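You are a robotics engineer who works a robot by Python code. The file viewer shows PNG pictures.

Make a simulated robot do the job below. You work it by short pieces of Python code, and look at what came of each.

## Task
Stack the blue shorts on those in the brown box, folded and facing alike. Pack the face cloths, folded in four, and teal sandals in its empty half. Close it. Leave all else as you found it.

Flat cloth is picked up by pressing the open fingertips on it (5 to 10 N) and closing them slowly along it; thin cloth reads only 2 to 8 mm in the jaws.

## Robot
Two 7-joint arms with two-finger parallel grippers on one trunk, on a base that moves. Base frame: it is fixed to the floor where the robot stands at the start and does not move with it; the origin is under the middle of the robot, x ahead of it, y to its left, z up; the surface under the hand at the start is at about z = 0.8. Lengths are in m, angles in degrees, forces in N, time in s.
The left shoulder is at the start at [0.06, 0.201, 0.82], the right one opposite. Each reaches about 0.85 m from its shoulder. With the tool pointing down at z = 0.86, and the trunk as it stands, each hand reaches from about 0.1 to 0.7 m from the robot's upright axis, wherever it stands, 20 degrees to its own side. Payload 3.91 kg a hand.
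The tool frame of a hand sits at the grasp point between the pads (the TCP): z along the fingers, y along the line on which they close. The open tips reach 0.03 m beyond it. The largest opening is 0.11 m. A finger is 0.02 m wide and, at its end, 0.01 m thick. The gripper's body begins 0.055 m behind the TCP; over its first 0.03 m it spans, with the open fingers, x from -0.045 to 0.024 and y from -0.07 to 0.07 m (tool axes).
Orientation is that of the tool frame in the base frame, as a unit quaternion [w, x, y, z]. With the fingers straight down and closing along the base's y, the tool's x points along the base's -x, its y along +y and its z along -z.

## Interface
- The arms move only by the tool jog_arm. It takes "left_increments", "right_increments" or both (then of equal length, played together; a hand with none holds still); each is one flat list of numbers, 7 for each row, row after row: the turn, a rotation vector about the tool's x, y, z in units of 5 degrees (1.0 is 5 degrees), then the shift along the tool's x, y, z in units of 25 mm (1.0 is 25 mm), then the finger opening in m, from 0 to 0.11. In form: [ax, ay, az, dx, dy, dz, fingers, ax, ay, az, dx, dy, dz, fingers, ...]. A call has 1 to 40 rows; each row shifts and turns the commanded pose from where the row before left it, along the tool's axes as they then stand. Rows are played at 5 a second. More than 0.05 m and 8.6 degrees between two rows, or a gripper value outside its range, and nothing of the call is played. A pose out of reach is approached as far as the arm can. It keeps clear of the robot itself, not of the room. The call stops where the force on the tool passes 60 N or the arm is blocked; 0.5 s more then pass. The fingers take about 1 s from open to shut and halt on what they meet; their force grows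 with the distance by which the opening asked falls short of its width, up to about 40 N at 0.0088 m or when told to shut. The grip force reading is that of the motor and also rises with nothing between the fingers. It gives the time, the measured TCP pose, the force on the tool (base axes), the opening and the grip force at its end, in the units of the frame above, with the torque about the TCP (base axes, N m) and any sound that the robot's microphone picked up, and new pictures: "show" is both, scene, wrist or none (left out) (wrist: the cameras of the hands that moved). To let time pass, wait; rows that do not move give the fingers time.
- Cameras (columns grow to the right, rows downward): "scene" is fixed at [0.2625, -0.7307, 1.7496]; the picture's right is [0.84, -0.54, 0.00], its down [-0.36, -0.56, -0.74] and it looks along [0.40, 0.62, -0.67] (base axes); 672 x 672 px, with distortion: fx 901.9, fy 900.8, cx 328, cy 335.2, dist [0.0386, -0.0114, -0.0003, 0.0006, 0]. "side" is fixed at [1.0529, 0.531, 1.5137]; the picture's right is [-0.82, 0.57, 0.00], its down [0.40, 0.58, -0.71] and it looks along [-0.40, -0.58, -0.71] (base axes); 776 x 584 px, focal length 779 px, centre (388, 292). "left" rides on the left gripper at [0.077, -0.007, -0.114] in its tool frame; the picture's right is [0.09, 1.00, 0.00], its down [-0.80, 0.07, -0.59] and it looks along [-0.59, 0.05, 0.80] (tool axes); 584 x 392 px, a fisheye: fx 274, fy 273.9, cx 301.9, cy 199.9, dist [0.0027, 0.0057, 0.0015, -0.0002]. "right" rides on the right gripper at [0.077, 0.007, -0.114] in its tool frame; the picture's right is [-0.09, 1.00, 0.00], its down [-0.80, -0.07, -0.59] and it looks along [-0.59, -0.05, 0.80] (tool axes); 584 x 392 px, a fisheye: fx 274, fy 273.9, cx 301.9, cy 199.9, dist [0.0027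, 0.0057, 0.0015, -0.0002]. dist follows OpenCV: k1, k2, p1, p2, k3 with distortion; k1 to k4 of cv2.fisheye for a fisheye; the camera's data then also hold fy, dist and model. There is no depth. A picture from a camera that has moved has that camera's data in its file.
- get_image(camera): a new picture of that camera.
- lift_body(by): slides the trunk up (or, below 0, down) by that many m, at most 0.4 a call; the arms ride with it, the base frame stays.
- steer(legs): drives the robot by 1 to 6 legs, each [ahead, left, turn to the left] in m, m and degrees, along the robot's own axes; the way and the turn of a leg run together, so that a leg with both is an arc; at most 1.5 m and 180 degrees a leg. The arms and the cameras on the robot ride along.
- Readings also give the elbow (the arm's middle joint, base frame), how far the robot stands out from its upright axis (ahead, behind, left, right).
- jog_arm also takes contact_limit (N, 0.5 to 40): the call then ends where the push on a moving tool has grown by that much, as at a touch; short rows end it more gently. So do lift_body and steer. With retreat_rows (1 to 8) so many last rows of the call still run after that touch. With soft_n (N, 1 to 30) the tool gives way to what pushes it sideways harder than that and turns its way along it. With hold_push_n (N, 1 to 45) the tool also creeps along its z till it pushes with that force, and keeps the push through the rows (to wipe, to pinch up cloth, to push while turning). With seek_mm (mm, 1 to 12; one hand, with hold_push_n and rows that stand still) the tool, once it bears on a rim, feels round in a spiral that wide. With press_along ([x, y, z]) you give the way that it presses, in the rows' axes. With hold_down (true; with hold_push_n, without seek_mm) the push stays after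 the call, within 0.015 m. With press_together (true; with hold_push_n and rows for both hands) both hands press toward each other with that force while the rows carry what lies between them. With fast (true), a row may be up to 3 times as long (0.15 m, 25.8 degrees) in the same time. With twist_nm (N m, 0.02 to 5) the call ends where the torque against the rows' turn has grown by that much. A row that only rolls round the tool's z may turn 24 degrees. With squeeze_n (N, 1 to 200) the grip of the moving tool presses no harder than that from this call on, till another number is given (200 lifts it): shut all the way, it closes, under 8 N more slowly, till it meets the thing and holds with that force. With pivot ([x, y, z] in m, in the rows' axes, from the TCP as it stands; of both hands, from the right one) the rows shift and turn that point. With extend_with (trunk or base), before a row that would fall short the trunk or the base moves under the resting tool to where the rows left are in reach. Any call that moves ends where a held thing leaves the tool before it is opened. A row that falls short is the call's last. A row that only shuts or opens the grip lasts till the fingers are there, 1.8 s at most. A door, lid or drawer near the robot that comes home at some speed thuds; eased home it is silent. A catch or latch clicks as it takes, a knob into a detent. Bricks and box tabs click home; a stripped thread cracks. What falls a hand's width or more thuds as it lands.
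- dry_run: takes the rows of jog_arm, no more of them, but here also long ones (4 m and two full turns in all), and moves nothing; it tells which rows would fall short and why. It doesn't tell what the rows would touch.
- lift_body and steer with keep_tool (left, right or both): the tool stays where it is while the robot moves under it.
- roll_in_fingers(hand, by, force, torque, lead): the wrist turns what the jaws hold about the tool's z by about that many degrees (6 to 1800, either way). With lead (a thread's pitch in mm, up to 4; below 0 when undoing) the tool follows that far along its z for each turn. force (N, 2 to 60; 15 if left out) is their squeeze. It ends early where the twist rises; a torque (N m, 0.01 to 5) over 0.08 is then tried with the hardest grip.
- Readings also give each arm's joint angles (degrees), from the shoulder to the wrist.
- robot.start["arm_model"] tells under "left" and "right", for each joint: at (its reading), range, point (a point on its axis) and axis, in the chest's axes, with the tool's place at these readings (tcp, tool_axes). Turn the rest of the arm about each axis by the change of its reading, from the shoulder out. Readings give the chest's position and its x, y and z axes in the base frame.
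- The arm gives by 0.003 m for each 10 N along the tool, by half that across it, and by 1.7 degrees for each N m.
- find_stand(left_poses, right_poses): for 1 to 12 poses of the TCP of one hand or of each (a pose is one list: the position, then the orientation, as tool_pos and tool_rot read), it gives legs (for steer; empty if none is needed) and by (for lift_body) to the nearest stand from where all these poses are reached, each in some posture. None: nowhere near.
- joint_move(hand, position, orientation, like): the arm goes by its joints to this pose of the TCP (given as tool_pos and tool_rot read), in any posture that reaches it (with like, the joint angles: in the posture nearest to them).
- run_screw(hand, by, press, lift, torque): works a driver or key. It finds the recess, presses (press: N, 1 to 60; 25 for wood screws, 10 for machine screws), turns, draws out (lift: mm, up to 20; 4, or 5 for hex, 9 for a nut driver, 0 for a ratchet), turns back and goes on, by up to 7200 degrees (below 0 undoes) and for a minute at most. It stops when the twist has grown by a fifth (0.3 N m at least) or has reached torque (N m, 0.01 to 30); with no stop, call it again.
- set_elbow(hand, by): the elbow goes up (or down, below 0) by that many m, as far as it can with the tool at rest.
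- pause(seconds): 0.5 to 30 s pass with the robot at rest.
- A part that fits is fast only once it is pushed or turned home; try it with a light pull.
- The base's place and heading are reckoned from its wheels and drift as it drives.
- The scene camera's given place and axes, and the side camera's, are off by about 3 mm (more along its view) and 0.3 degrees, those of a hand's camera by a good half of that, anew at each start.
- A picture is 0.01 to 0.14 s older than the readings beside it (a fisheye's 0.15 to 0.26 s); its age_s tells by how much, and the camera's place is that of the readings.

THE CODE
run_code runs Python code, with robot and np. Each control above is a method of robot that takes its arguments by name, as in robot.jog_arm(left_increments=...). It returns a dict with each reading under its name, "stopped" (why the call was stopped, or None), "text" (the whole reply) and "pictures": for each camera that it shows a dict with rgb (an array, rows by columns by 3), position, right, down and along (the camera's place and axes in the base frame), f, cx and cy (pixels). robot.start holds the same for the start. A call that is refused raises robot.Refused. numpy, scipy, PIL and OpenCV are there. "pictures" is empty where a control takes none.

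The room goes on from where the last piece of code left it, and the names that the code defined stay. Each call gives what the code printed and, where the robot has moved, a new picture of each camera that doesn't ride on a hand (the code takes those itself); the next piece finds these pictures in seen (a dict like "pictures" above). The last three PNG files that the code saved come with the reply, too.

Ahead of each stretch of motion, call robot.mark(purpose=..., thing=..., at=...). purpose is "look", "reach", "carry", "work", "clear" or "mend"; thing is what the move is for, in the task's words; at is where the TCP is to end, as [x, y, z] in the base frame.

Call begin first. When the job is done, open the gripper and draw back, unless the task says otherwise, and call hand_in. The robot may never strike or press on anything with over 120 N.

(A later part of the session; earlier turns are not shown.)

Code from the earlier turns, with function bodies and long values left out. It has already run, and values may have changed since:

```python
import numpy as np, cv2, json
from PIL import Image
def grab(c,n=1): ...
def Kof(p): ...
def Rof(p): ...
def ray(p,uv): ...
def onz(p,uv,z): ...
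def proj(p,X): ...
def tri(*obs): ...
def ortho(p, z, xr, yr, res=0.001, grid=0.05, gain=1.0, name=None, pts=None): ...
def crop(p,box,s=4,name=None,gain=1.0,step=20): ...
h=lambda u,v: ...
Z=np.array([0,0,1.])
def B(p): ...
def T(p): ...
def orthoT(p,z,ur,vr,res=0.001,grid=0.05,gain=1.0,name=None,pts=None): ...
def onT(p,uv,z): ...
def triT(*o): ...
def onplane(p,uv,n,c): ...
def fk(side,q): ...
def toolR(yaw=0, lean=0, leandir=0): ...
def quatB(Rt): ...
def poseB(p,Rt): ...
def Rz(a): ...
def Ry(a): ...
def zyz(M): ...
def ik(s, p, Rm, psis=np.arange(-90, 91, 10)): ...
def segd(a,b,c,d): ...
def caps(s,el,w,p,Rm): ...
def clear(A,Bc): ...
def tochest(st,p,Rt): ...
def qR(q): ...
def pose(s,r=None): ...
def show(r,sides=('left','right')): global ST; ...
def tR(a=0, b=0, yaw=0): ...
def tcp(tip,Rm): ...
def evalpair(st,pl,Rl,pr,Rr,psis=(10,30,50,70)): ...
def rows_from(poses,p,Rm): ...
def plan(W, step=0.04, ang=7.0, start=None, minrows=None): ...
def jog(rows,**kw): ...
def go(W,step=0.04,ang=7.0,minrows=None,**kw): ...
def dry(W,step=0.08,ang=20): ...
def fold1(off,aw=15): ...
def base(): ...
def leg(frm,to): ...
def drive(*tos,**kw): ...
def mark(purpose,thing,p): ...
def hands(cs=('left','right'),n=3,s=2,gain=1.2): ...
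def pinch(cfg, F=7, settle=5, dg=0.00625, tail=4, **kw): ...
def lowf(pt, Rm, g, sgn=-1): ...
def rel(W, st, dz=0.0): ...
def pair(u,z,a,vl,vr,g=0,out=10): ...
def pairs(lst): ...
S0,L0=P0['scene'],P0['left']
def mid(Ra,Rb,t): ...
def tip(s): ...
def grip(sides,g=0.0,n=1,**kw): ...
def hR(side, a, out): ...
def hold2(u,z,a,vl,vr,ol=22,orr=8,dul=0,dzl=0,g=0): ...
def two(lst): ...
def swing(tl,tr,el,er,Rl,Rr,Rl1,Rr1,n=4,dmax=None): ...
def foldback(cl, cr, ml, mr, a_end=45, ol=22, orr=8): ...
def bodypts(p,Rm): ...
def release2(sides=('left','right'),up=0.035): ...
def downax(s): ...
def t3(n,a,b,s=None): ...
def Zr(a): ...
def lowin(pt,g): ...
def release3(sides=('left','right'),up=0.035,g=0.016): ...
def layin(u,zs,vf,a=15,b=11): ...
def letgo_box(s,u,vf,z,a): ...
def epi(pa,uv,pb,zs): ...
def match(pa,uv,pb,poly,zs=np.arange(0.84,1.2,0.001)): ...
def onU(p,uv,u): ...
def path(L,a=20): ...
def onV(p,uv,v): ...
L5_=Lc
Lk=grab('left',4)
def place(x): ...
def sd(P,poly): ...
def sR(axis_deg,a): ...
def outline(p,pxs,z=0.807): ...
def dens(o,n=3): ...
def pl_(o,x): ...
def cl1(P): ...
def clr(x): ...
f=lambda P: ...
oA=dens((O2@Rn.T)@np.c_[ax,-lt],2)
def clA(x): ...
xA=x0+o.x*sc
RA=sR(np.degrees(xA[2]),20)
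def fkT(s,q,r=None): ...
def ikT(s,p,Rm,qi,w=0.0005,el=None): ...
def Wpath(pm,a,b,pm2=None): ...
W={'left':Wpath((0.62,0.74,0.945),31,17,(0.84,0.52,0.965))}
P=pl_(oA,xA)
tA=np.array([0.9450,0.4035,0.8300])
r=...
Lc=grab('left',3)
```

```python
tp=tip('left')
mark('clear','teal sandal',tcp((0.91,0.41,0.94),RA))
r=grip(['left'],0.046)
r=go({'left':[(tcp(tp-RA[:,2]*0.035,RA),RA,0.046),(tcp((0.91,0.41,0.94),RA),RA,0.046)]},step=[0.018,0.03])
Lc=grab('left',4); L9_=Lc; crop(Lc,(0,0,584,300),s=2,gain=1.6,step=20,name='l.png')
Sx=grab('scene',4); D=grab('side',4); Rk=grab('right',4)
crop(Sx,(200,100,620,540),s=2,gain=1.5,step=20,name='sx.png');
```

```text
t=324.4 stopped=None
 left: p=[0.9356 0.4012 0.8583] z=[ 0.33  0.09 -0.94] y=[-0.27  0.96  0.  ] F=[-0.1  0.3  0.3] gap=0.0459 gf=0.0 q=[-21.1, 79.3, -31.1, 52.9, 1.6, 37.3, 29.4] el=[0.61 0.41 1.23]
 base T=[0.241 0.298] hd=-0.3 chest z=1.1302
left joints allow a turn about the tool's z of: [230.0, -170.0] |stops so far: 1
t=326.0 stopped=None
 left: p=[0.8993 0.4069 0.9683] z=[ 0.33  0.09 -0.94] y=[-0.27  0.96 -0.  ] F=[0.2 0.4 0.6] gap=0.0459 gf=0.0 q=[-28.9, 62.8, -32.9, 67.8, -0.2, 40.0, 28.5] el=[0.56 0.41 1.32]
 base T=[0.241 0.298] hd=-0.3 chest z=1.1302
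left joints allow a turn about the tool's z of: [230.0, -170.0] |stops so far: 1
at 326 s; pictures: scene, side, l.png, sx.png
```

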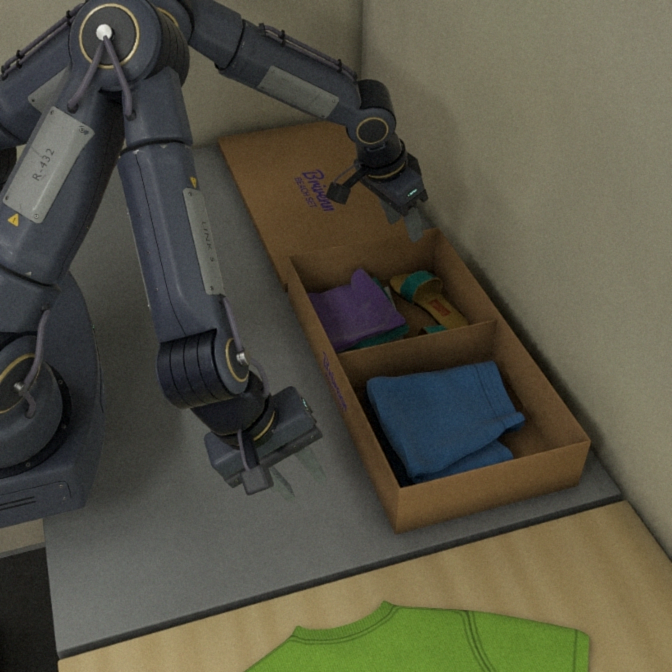

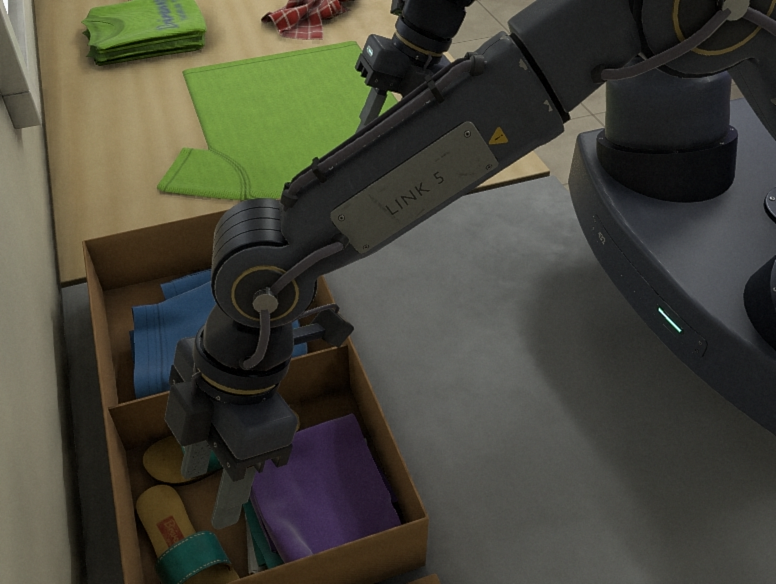

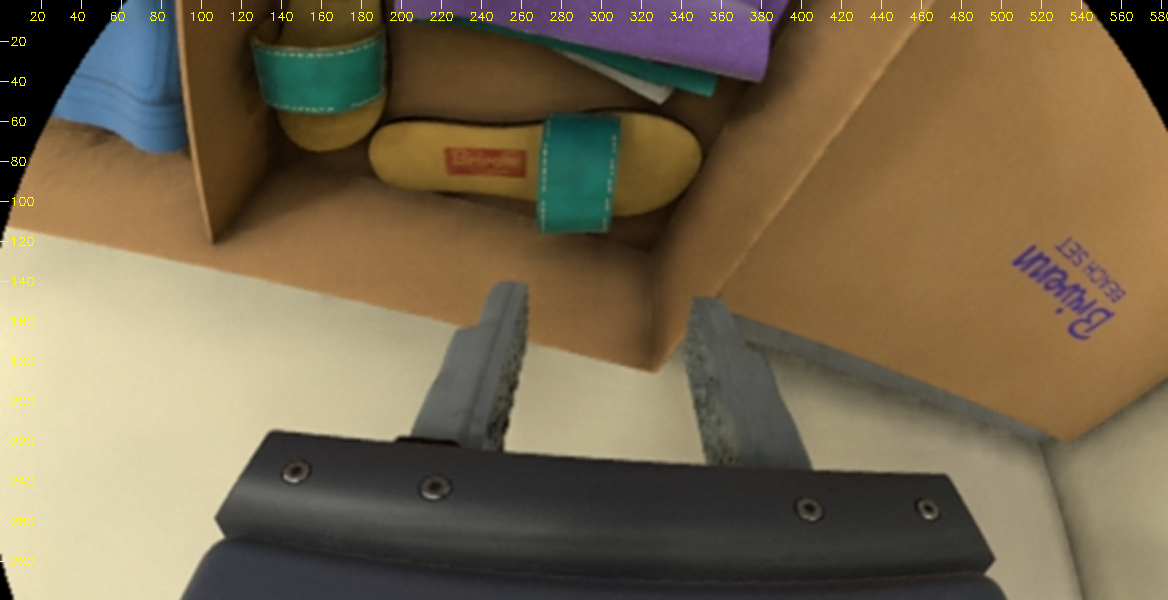

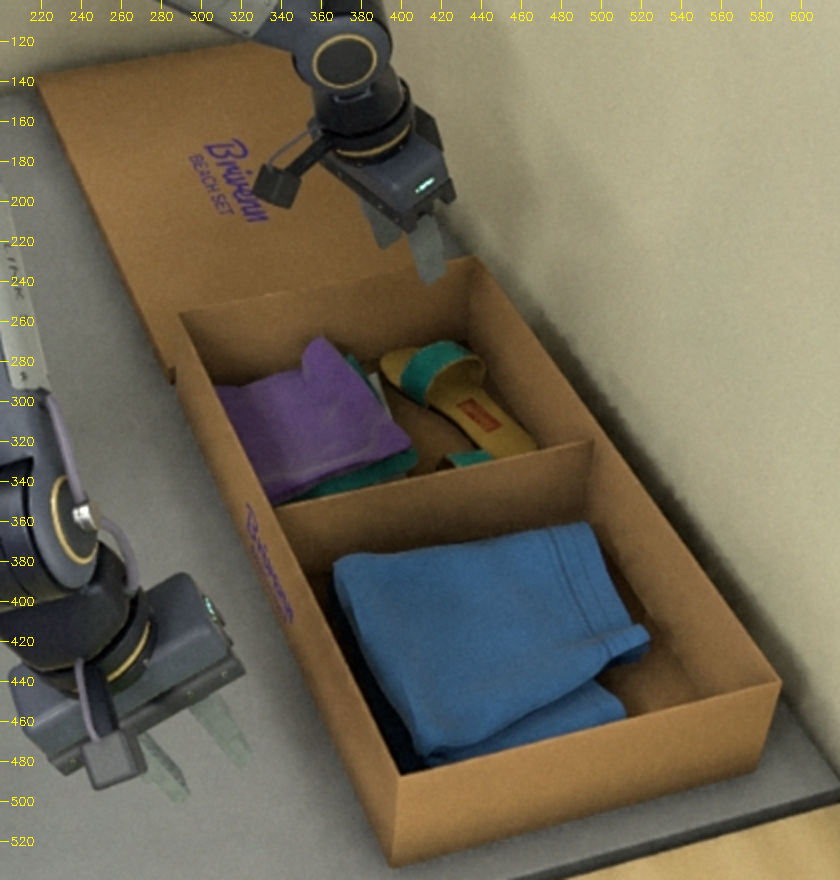

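```python
print('purple bulge',triT((Sx,(360,268)),(L9_,(382,40)),(L5_,(448,138))))
print('waist corner',triT((Sx,(523,418)),(D,(133,306)),(L5_,(118,199))))
print('near right',triT((D,(272,257)),(L5_,(21,88))))
print('waist left',triT((Sx,(492,362)),(L5_,(210,196))))
st=robot.start['pictures']; print(st.keys())
a=st['scene']['rgb']; b=st['side']['rgb']
Image.fromarray(np.hstack([a,np.pad(b,((0,672-584),(0,0),(0,0)))])).save('start.png')
Image.fromarray(np.hstack([st['left']['rgb'],st['right']['rgb']])).save('start2.png') if 'left' in st else None
crop(D,(220,0,400,70),s=6,gain=1.5,name='red.png');
```

```text
purple bulge (array([0.8514, 0.4495, 0.8488]), [0.0031, 0.0014, 0.002])
waist corner (array([0.9505, 0.0702, 0.8487]), [0.001, 0.0012, 0.0008])
near right (array([0.772 , 0.0352, 0.8442]), [0.0012, 0.0012])
waist left (array([0.9667, 0.1929, 0.8369]), [0.0006, 0.0006])
dict_keys(['scene', 'right', 'left', 'side'])
at 326 s; pictures: start.png, start2.png, red.png
```

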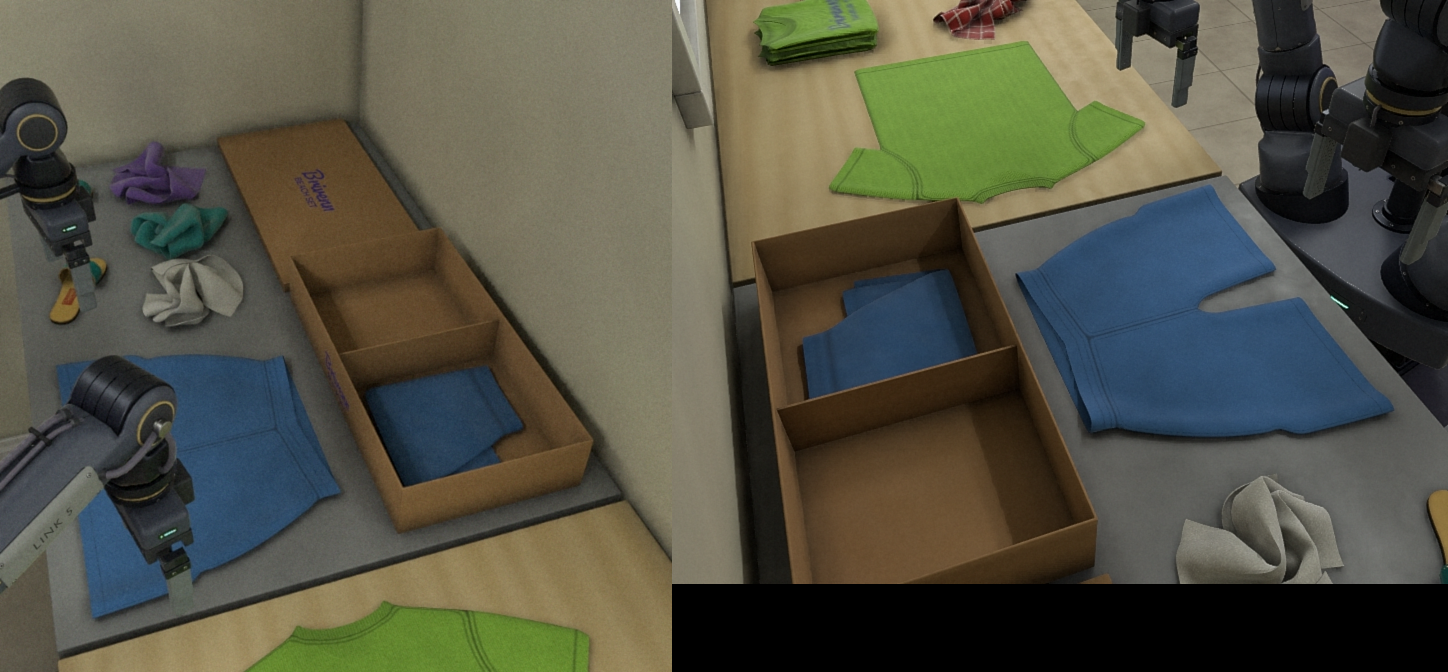

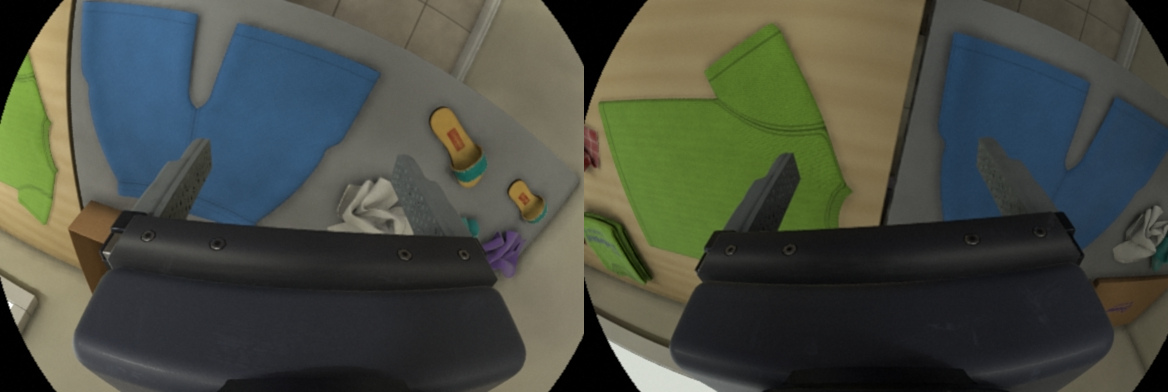

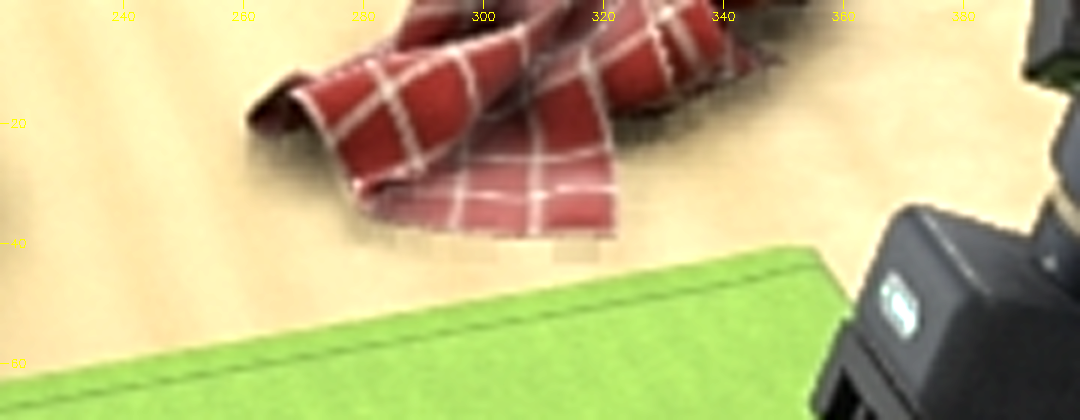

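```python
a=orthoT(Lk,0.82,(0.70,1.04),(0.45,1.02),0.0005,0.02,1.5,'t.png')
b=orthoT(L9_,0.82,(0.70,1.04),(0.45,1.02),0.0005,0.02,1.5,'t.png')
c=orthoT(S0,0.82,(0.70,1.04),(0.45,1.02),0.0005,0.02,1.5,'t.png')
Image.fromarray(np.vstack([a,b])).save('t.png'); Image.fromarray(c).save('t2.png')
a=crop(Lk,(330,60,410,140),s=8,gain=1.8,step=10); b=crop(D,(390,504,470,584),s=8,gain=1.8,step=10); c=crop(Sx,(250,240,330,320),s=8,gain=1.8,step=10)
Image.fromarray(np.hstack([a,b,c])).save('c.png')
```

```text
at 326 s; pictures: t.png, t2.png, c.png
```

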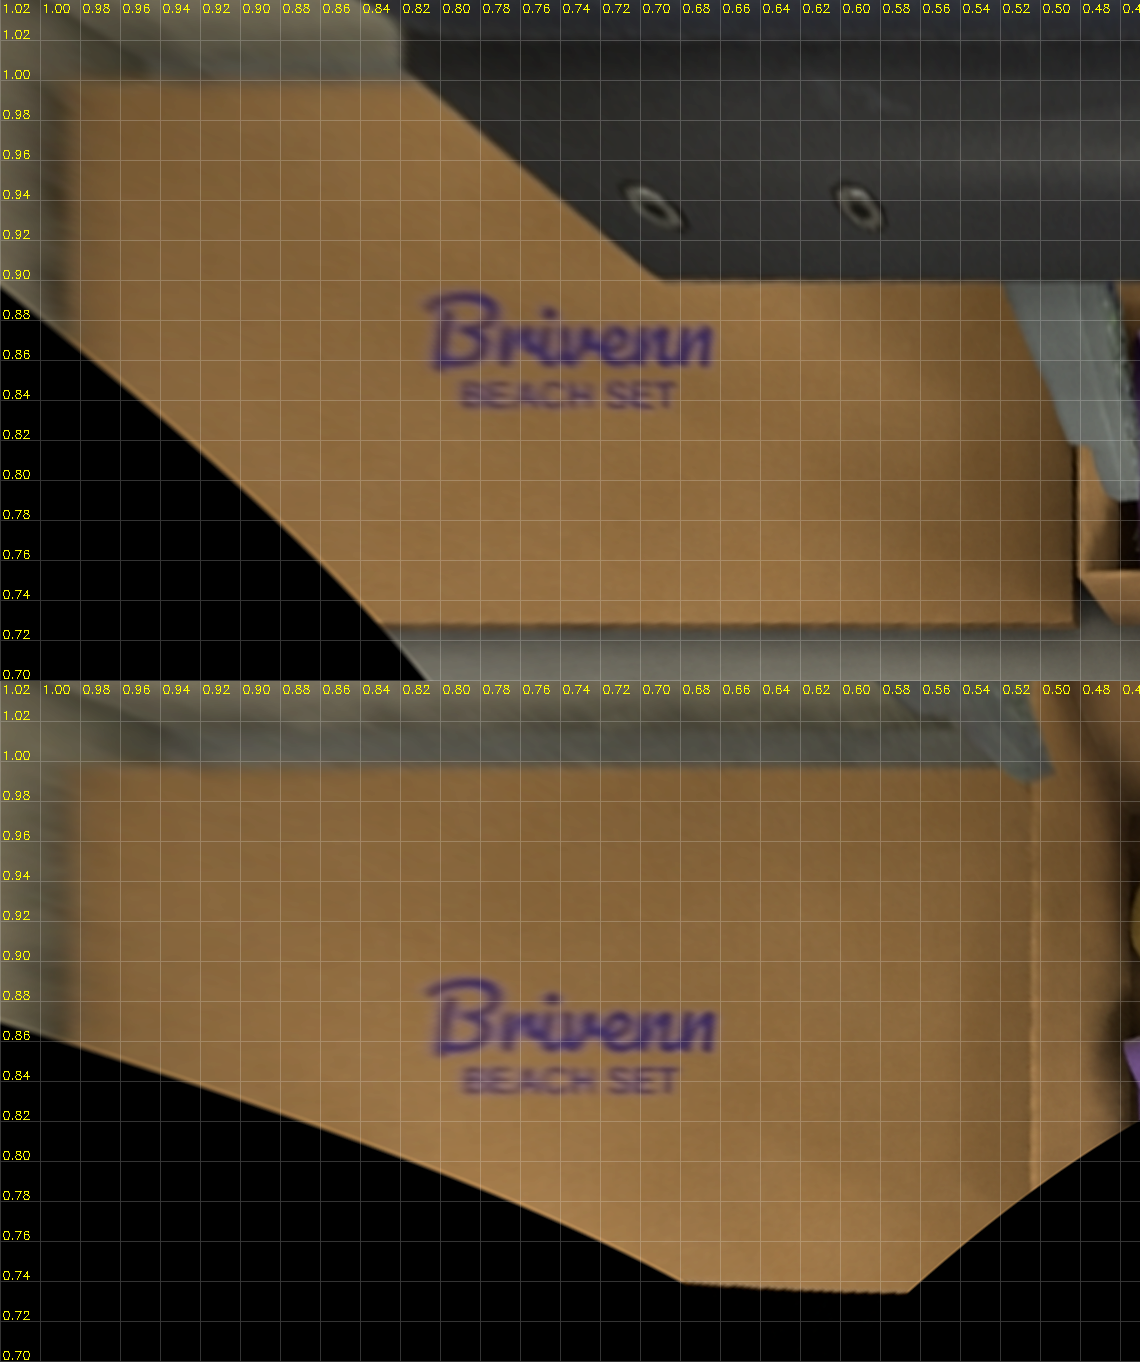

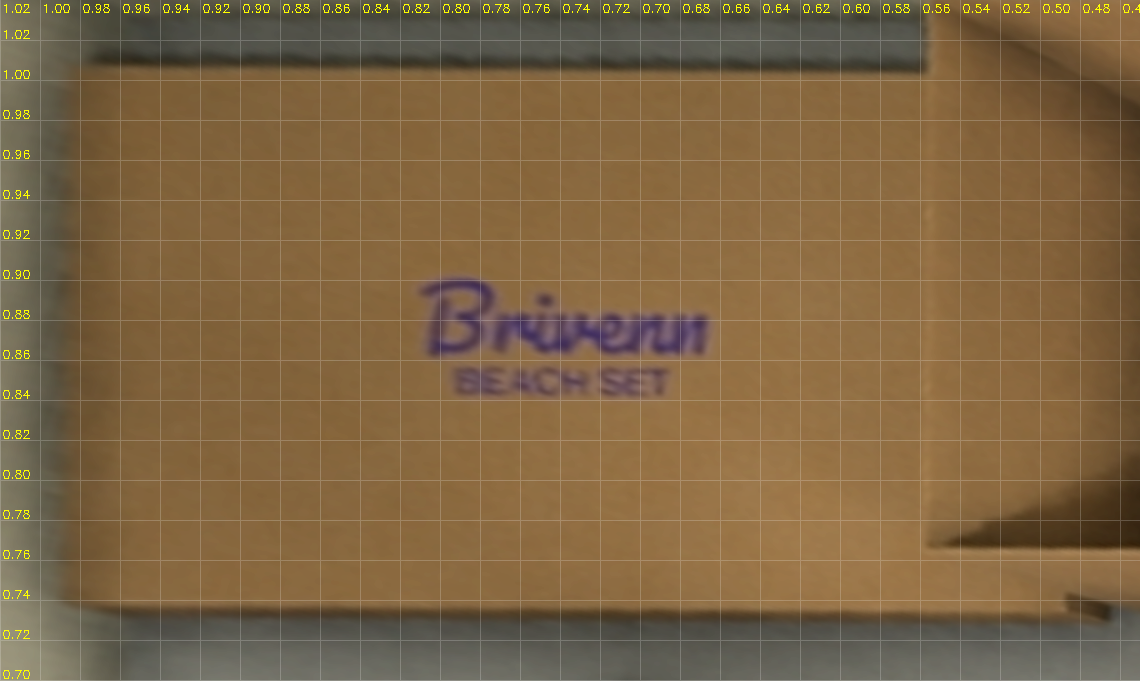

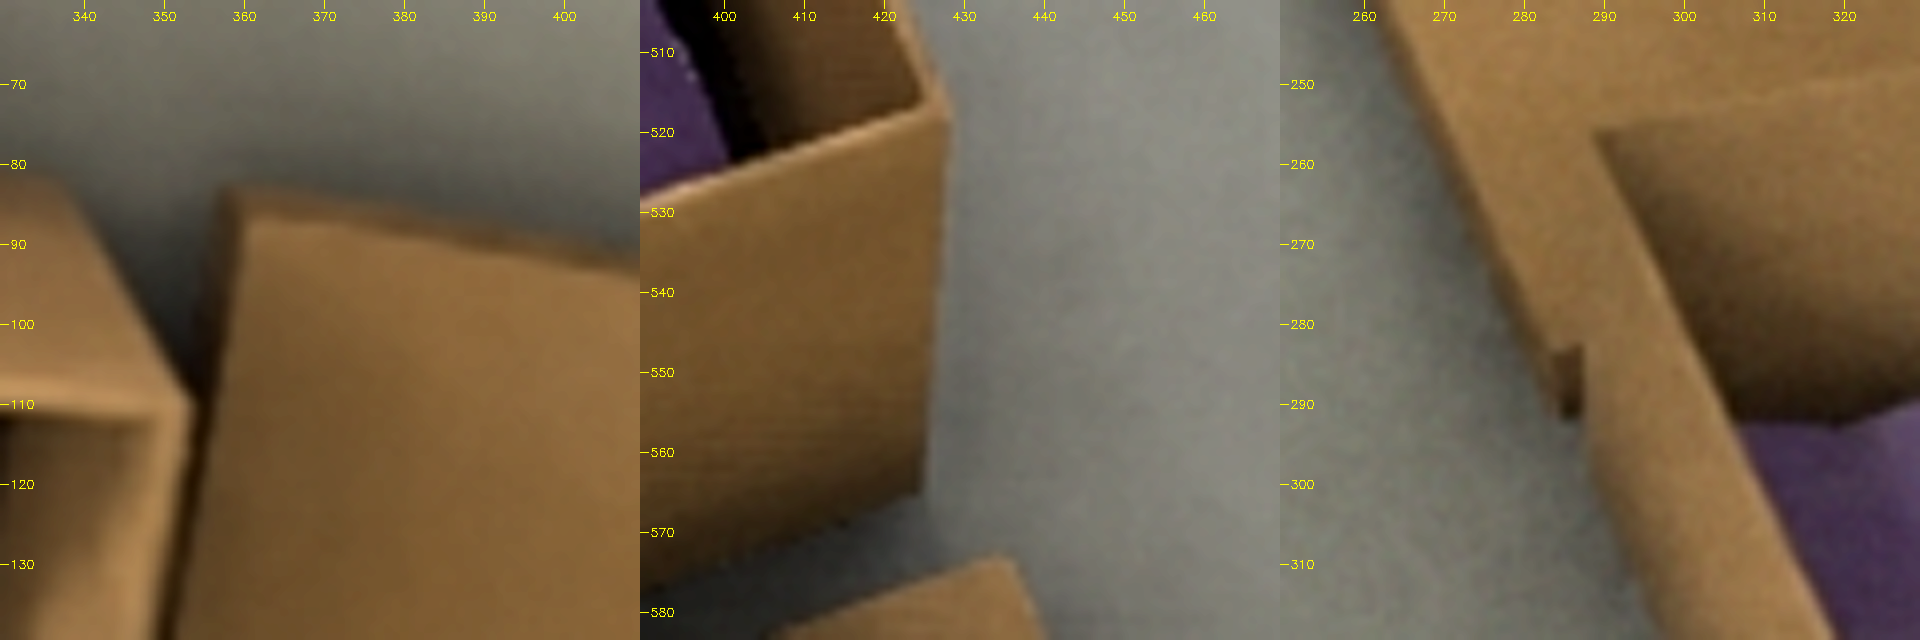

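```python
RP=tR(4,0,0)
c0=np.array([0.864,0.734,0.83])
Wa={'left':[(tcp((0.885,0.58,0.925),mid(RA,RP,0.6)),mid(RA,RP,0.6),0.09),(tcp(c0+[0,-0.01,0.03],RP),RP,0.11),(tcp(c0,RP),RP,0.11)]}
sl=[(0.82,0.728),(0.62,0.727),(0.588,0.722),(0.584,0.69),(0.584,0.57)]
Ws={'left':[(tcp((u,v,0.821),RP),RP,0.11) for u,v in sl]}
r=dry({'left':Wa['left']+Ws['left']},step=0.04,ang=7)
RLl=Zr(-90)@tR(2,0,0); RLr=Zr(90)@tR(2,0,0); print(RLl.round(2),RLr.round(2))
HL=0.25+0.01
def lid2(u,v,z,off=0.0,g=0.11): return (tcp((u,v+HL+off,z),RLl),RLl,g),(tcp((u,v-HL-off,z),RLr),RLr,g)
seq=[lid2(0.584,0.57,0.86,0.015),lid2(0.584,0.57,0.804,0.005),lid2(0.584,0.56,0.905),lid2(0.861,0.221,0.905),lid2(0.861,0.221,0.876),lid2(0.861,0.221,0.95,0.02)]
Rm=mid(RP,RLl,0.5)
WL=Wa['left']+Ws['left']+[(tcp((0.584,0.60,0.86),RP),RP,0.11),(tcp((0.584,0.73,0.875),Rm),Rm,0.11)]+[s[0] for s in seq]
pr,Rr0=pose('right'); n0=len(Wa['left'])+len(Ws['left'])+1
WR=[(pr,Rr0,0.03)]*n0+[(tcp((0.59,0.16,0.92),mid(Rr0,RLr,0.6)),mid(Rr0,RLr,0.6),0.08)]+[s[1] for s in seq]
r=dry({'left':WL,'right':WR},step=0.06,ang=12)
```

```text
20 rows: every row is in reach
[[-0.    1.    0.  ]
 [ 1.    0.   -0.03]
 [-0.03  0.   -1.  ]] [[-0.   -1.    0.  ]
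 [-1.    0.    0.03]
 [-0.03  0.   -1.  ]]
34 rows: every row is in reach
at 326 s; pictures: scene, side
```

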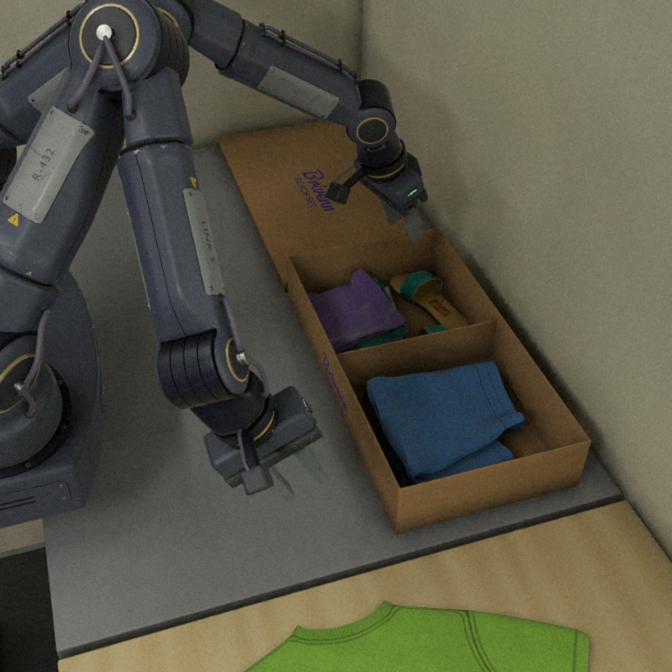

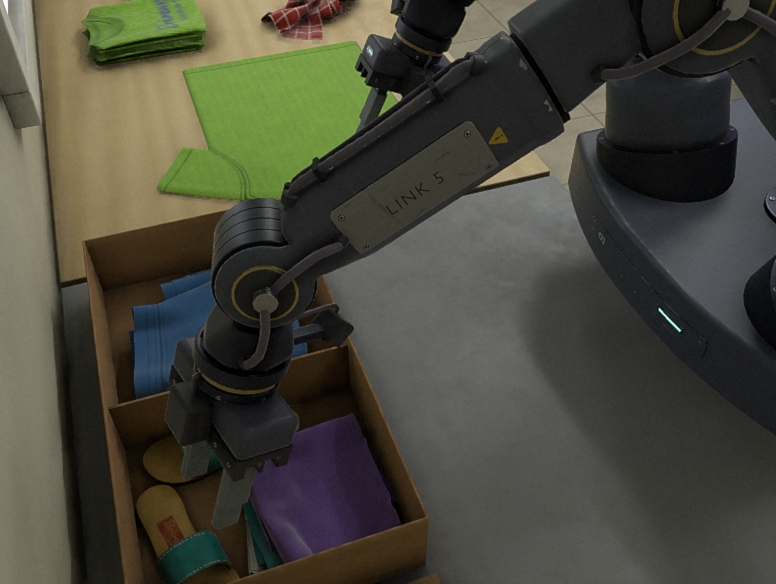

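```python
mark('reach','lid of the brown box',tcp((0.864,0.734,0.821),RP))
r=go(Wa,step=[0.04,0.035,0.015],ang=7)
Lc=grab('left',2); crop(Lc,(0,0,584,300),s=2,gain=1.4,step=20,name='l.png'); L10_=Lc
r=go({'left':[(tcp(c0-Z*0.016,RP),RP,0.11)]},step=0.004,contact_limit=3)
print(tip('left'))
```

```text
t=329.4 stopped=None
 left: p=[0.8623 0.7346 0.8609] z=[ 0.07 -0.   -1.  ] y=[-0.  1. -0.] F=[ 0.1 -0.1  0.1] gap=0.1077 gf=0.1 q=[17.5, 66.3, -17.8, 47.1, -0.5, 55.5, -23.1] el=[0.6  0.63 1.23]
 base T=[0.241 0.298] hd=-0.3 chest z=1.1302
left joints allow a turn about the tool's z of: [160.0, -210.0] |stops so far: 1
t=330.9 stopped=stopped in row 5 (left hand): the force on the tool changed by as much as was asked; the commanded pose now lies on the row's line, as far along as the tool got
 left: p=[0.8617 0.7344 0.8505] z=[ 0.07  0.   -1.  ] y=[0.01 1.   0.  ] F=[ 0.2 -0.1  0.8] gap=0.1075 gf=0.1 q=[18.0, 67.5, -17.6, 46.5, -0.6, 54.9, -23.6] el=[0.6  0.63 1.22]
 base T=[0.241 0.298] hd=-0.3 chest z=1.1302
left joints allow a turn about the tool's z of: [160.0, -210.0] |stops so far: 1 |stopped in row 5 (left hand): the force on the tool changed by as much as was asked; the commanded pose now lies on the row's line, as far along as the tool got
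[0.8638 0.7344 0.8206]
at 331 s; pictures: scene, side, l.png
```

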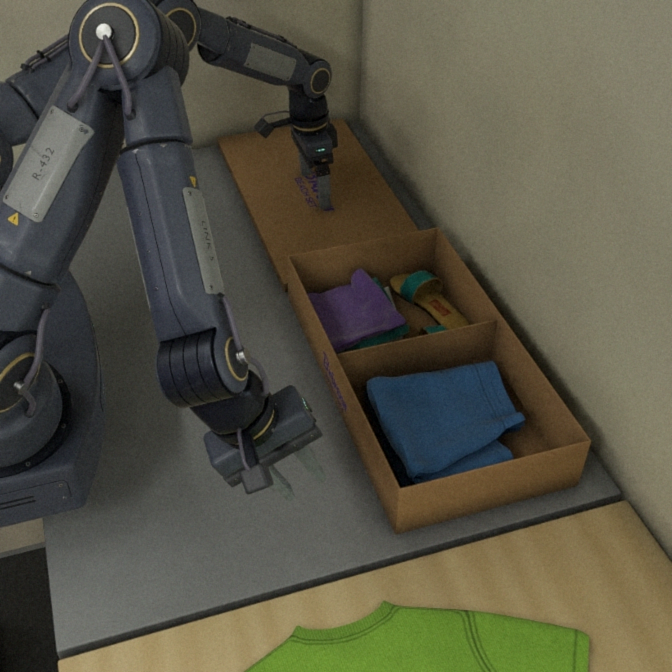

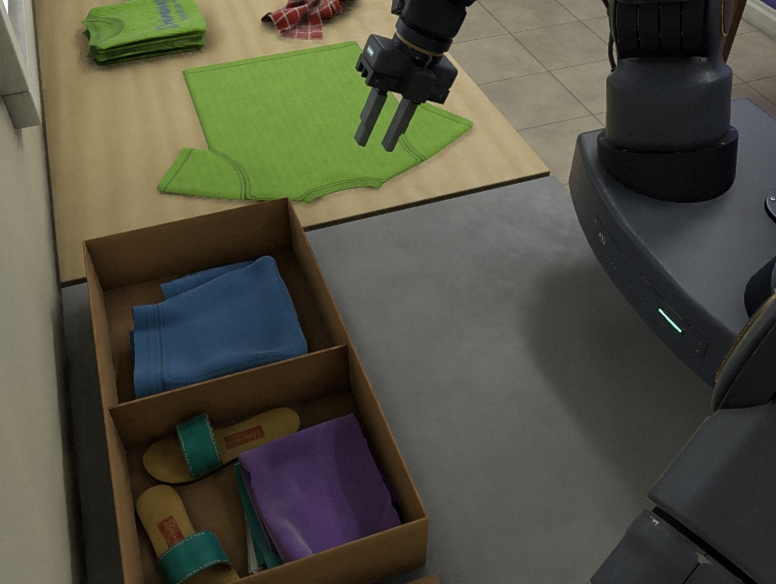

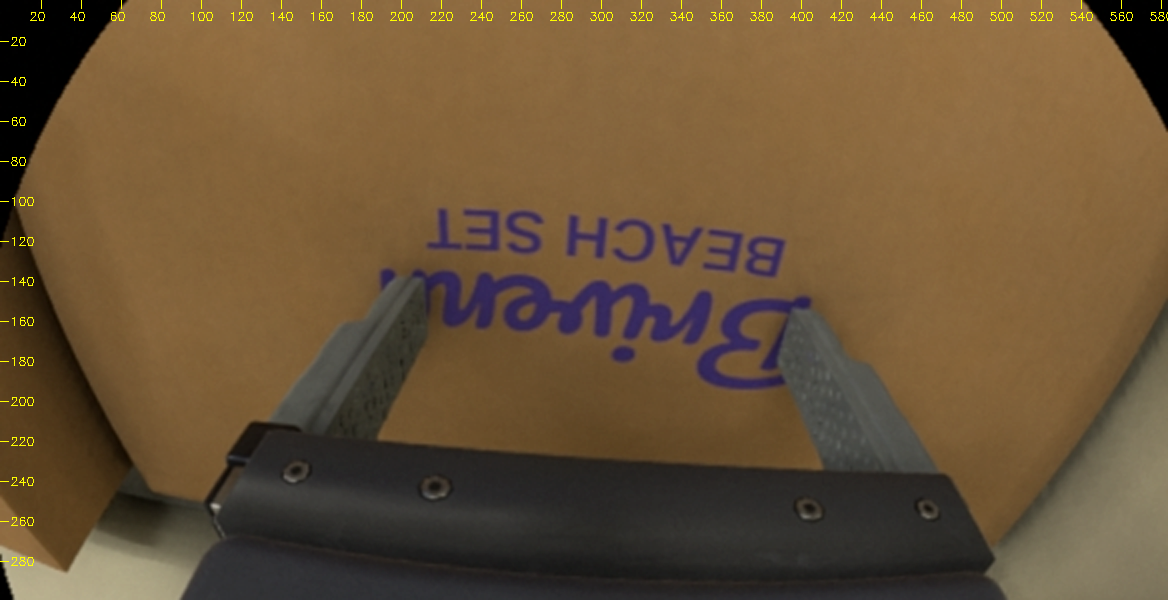

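```python
def slide(pts,step,settle=2,F=5):
    p,Rm=pose('left'); d=p-tip('left'); z=tip('left')[2]
    rows,_=plan({'left':[(np.array([u,v,z])+d,Rm,0.11) for u,v in pts]},step,7)
    rows['left']=[0,0,0,0,0,0,0.11]*settle+list(rows['left'])
    return jog(rows,hold_push_n=F,press_along=downax('left'))
mark('work','lid of the brown box',tcp((0.584,0.57,0.821),RP))
r=slide([(0.84,0.731),(0.72,0.728)],[0.008,0.018],settle=3)
Lc=grab('left',2); a=orthoT(Lc,0.82,(0.55,0.90),(0.44,1.02),0.0005,0.02,1.5,'o.png')
```

```text
t=334.0 stopped=None
 left: p=[0.719  0.7267 0.8505] z=[ 0.07 -0.   -1.  ] y=[ 0.01  1.   -0.  ] F=[0.5 0.  6. ] gap=0.1077 gf=0.0 q=[18.8, 48.5, -18.5, 88.2, -2.9, 30.9, -28.0] el=[0.54 0.65 1.31]
 base T=[0.241 0.298] hd=-0.3 chest z=1.1303
left joints allow a turn about the tool's z of: [180.0, -250.0] |stops so far: 1
at 334 s; pictures: scene, side, o.png
```

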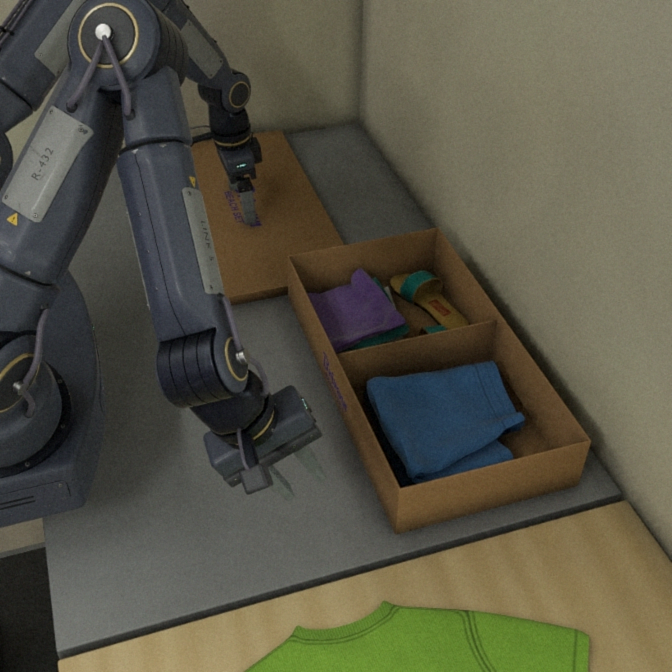

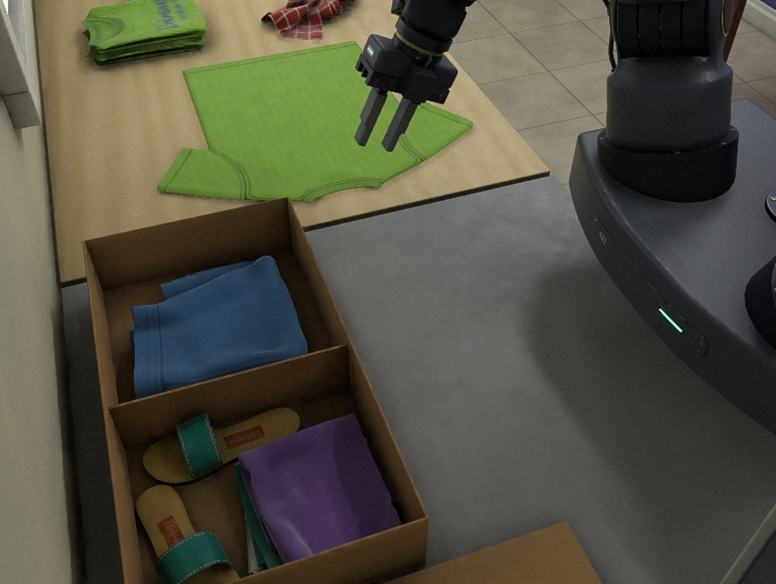

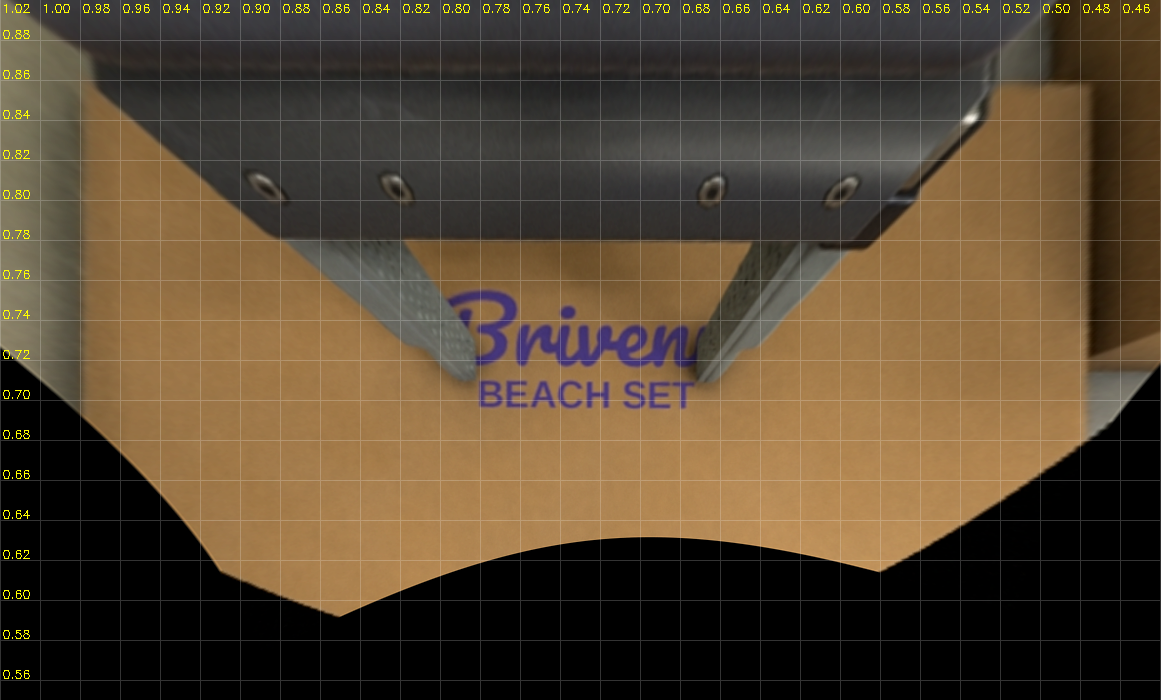

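```python
r=slide([(0.61,0.728),(0.584,0.727),(0.581,0.712),(0.582,0.57)],[0.02,0.012,0.008,0.02],settle=0)
Lc=grab('left',3); L11_=Lc; Rk=grab('right',3)
a=orthoT(Lc,0.82,(0.42,0.76),(0.28,0.86),0.0005,0.02,1.5,'o.png')
b=orthoT(grab('side',3),0.82,(0.42,0.76),(0.28,0.86),0.0005,0.02,1.5,'o.png')
Image.fromarray(np.vstack([a,b])).save('o.png')
```

```text
t=337.9 stopped=None
 left: p=[0.5801 0.57   0.8506] z=[ 0.07  0.   -1.  ] y=[0. 1. 0.] F=[1.  0.9 2.6] gap=0.1099 gf=0.0 q=[-3.9, 43.5, -27.1, 128.8, 2.5, 1.4, -18.0] el=[0.53 0.57 1.37]
 base T=[0.241 0.298] hd=-0.3 chest z=1.1303
left joints allow a turn about the tool's z of: [240.0, -270.0] |stops so far: 1
at 338 s; pictures: scene, side, o.png
```

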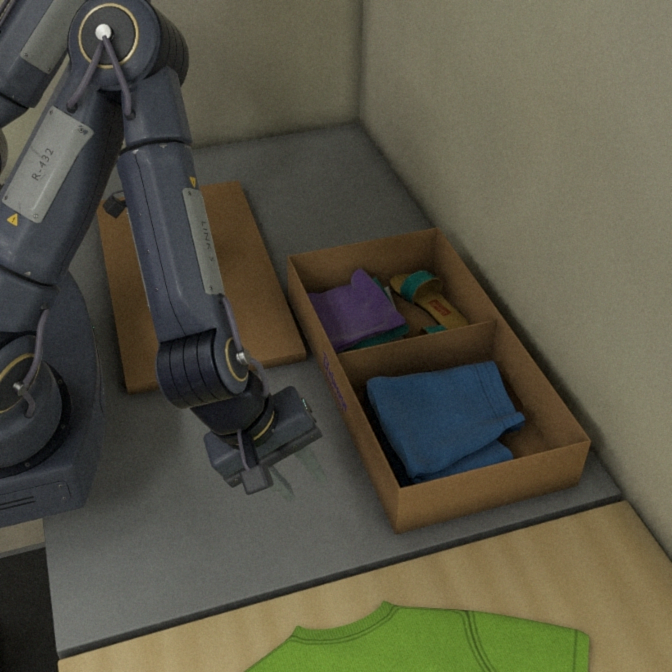

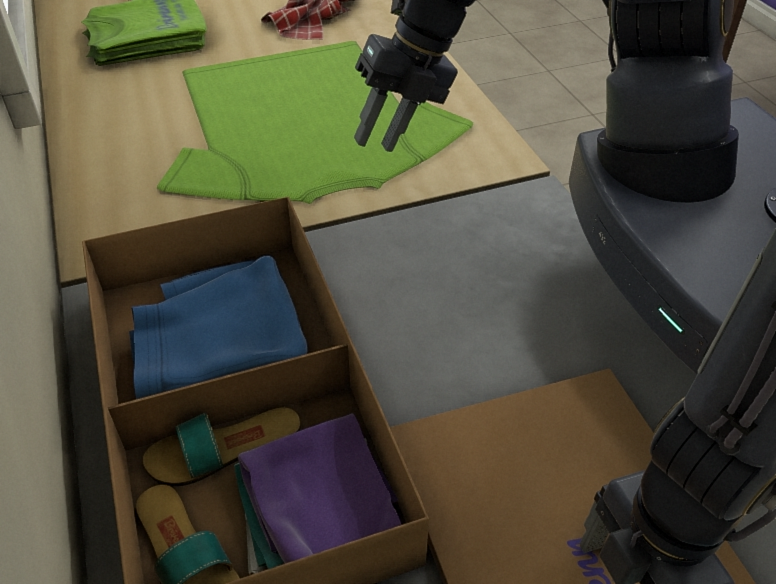

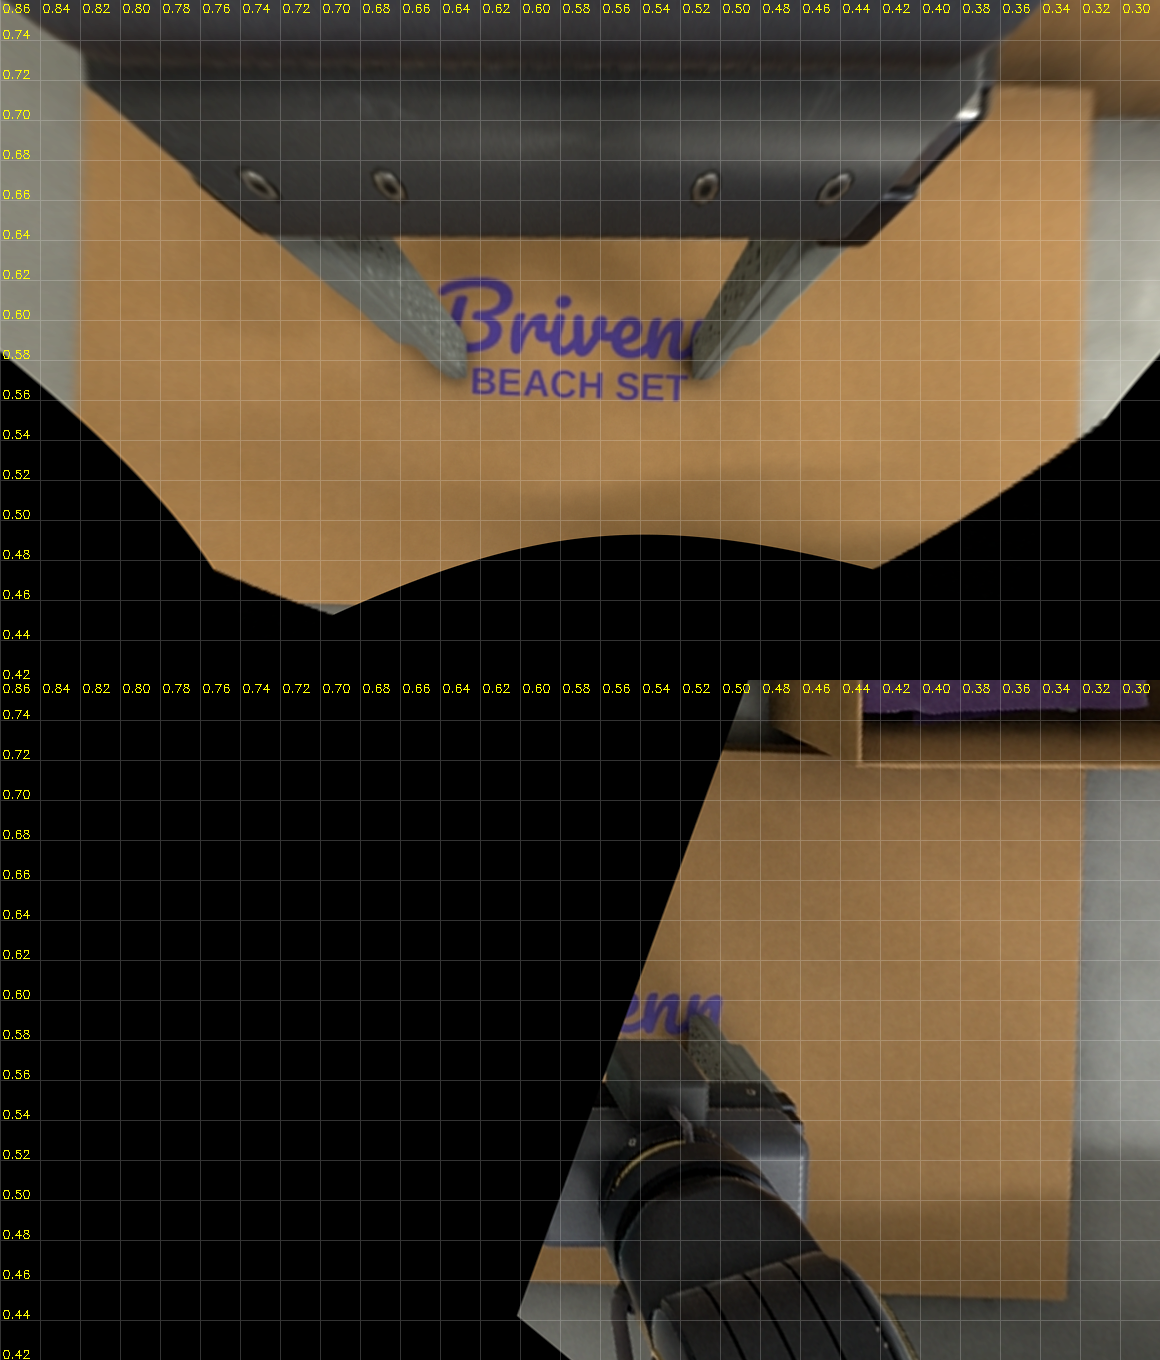

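```python
def lid2(c,yaw,z,off=0.0,g=0.11,HL=0.261):
    Rz_=Zr(yaw); ev=Rz_[:,1]; c=np.array([c[0],c[1],z]); A=Rz_@RLl; Bq=Rz_@RLr
    return (tcp(c+ev*(HL+off),A),A,g),(tcp(c-ev*(HL+off),Bq),Bq,g)
cL=(0.590,0.570); yL=-2.0
pre=lid2(cL,yL,0.845,0.012)
pl,Rl0=pose('left'); pr,Rr0=pose('right')
Ra=mid(Rl0,pre[0][1],0.08); Rb=mid(Rl0,pre[0][1],0.6)
W={'left':[(tcp((0.584,0.585,0.85),Ra),Ra,0.11),(tcp((0.592,0.74,0.875),Rb),Rb,0.11),pre[0]],
   'right':[(pr+[0,0.02,0],mid(Rr0,pre[1][1],0.1),0.04),(tcp((0.585,0.18,0.915),mid(Rr0,pre[1][1],0.7)),mid(Rr0,pre[1][1],0.7),0.11),pre[1]]}
seq=[lid2(cL,yL,0.804,0.003),lid2((0.59,0.56),yL,0.905),lid2((0.861,0.221),0,0.905),lid2((0.861,0.221),0,0.876),lid2((0.861,0.221),0,0.95,0.02)]
r=dry({'left':W['left']+[s[0] for s in seq],'right':W['right']+[s[1] for s in seq]},step=0.04,ang=7.5)
if 'every row' in r['text']:
    mark('reach','lid of the brown box',seq[0][0][0])
    r=go(W,step=[0.02,0.04,0.03],ang=7.5)
    Hh=hands(gain=1.4)
```

```text
Traceback (most recent call last):
  File "code137", line 11, in <module>
    r=dry({'left':W['left']+[s[0] for s in seq],'right':W['right']+[s[1] for s in seq]},step=0.04,ang=7.5)
  File "code12", line 42, in dry
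    rows,PS=plan(W,step,ang); r=robot.dry_run(**{s+'_increments':v for s,v in rows.items()}); print(len(next(iter(PS.values()))),'rows:',r['text']); return r
                                ~~~~~~~~~~~~~^^^^^^^^^^^^^^^^^^^^^^^^^^^^^^^^^^^^^^^^^^^^^^^
Refused: increments must be a list of 7 to 280 entries
at 338 s; pictures: none, as the robot has not moved
```

```python
r=dry({'left':W['left']+[s[0] for s in seq],'right':W['right']+[s[1] for s in seq]},step=[0.02,0.04,0.03,0.08,0.08,0.08,0.08,0.08],ang=7.5)
if 'every row' in r['text']:
    mark('reach','lid of the brown box',seq[0][0][0])
    r=go(W,step=[0.02,0.04,0.03],ang=7.5)
    Hh=hands(gain=1.4)
```

```text
22 rows: every row is in reach
t=341.7 stopped=None
 left: p=[0.599  0.8443 0.8728] z=[-0.   -0.04 -1.  ] y=[ 1.   -0.04 -0.  ] F=[ 0.1  0.1 -0.1] gap=0.1099 gf=0.1 q=[53.2, 38.6, 5.2, 89.5, -23.5, 40.4, -124.9] el=[0.43 0.75 1.32]
 right: p=[0.5809 0.2958 0.8746] z=[ 0.    0.03 -1.  ] y=[-1.    0.03 -0.  ] F=[-0.2  0.4  0. ] gap=0.1088 gf=0.0 q=[-80.0, 84.9, -61.9, 116.6, -99.4, -52.7, 63.8] el=[0.36 0.4  1.27]
 base T=[0.241 0.298] hd=-0.3 chest z=1.1301
left joints allow a turn about the tool's z of: [70.0, -360.0] |right joints allow a turn about the tool's z of: [100.0, -280.0] |stops so far: 1
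at 342 s; pictures: scene, side, left.png, right.png
```

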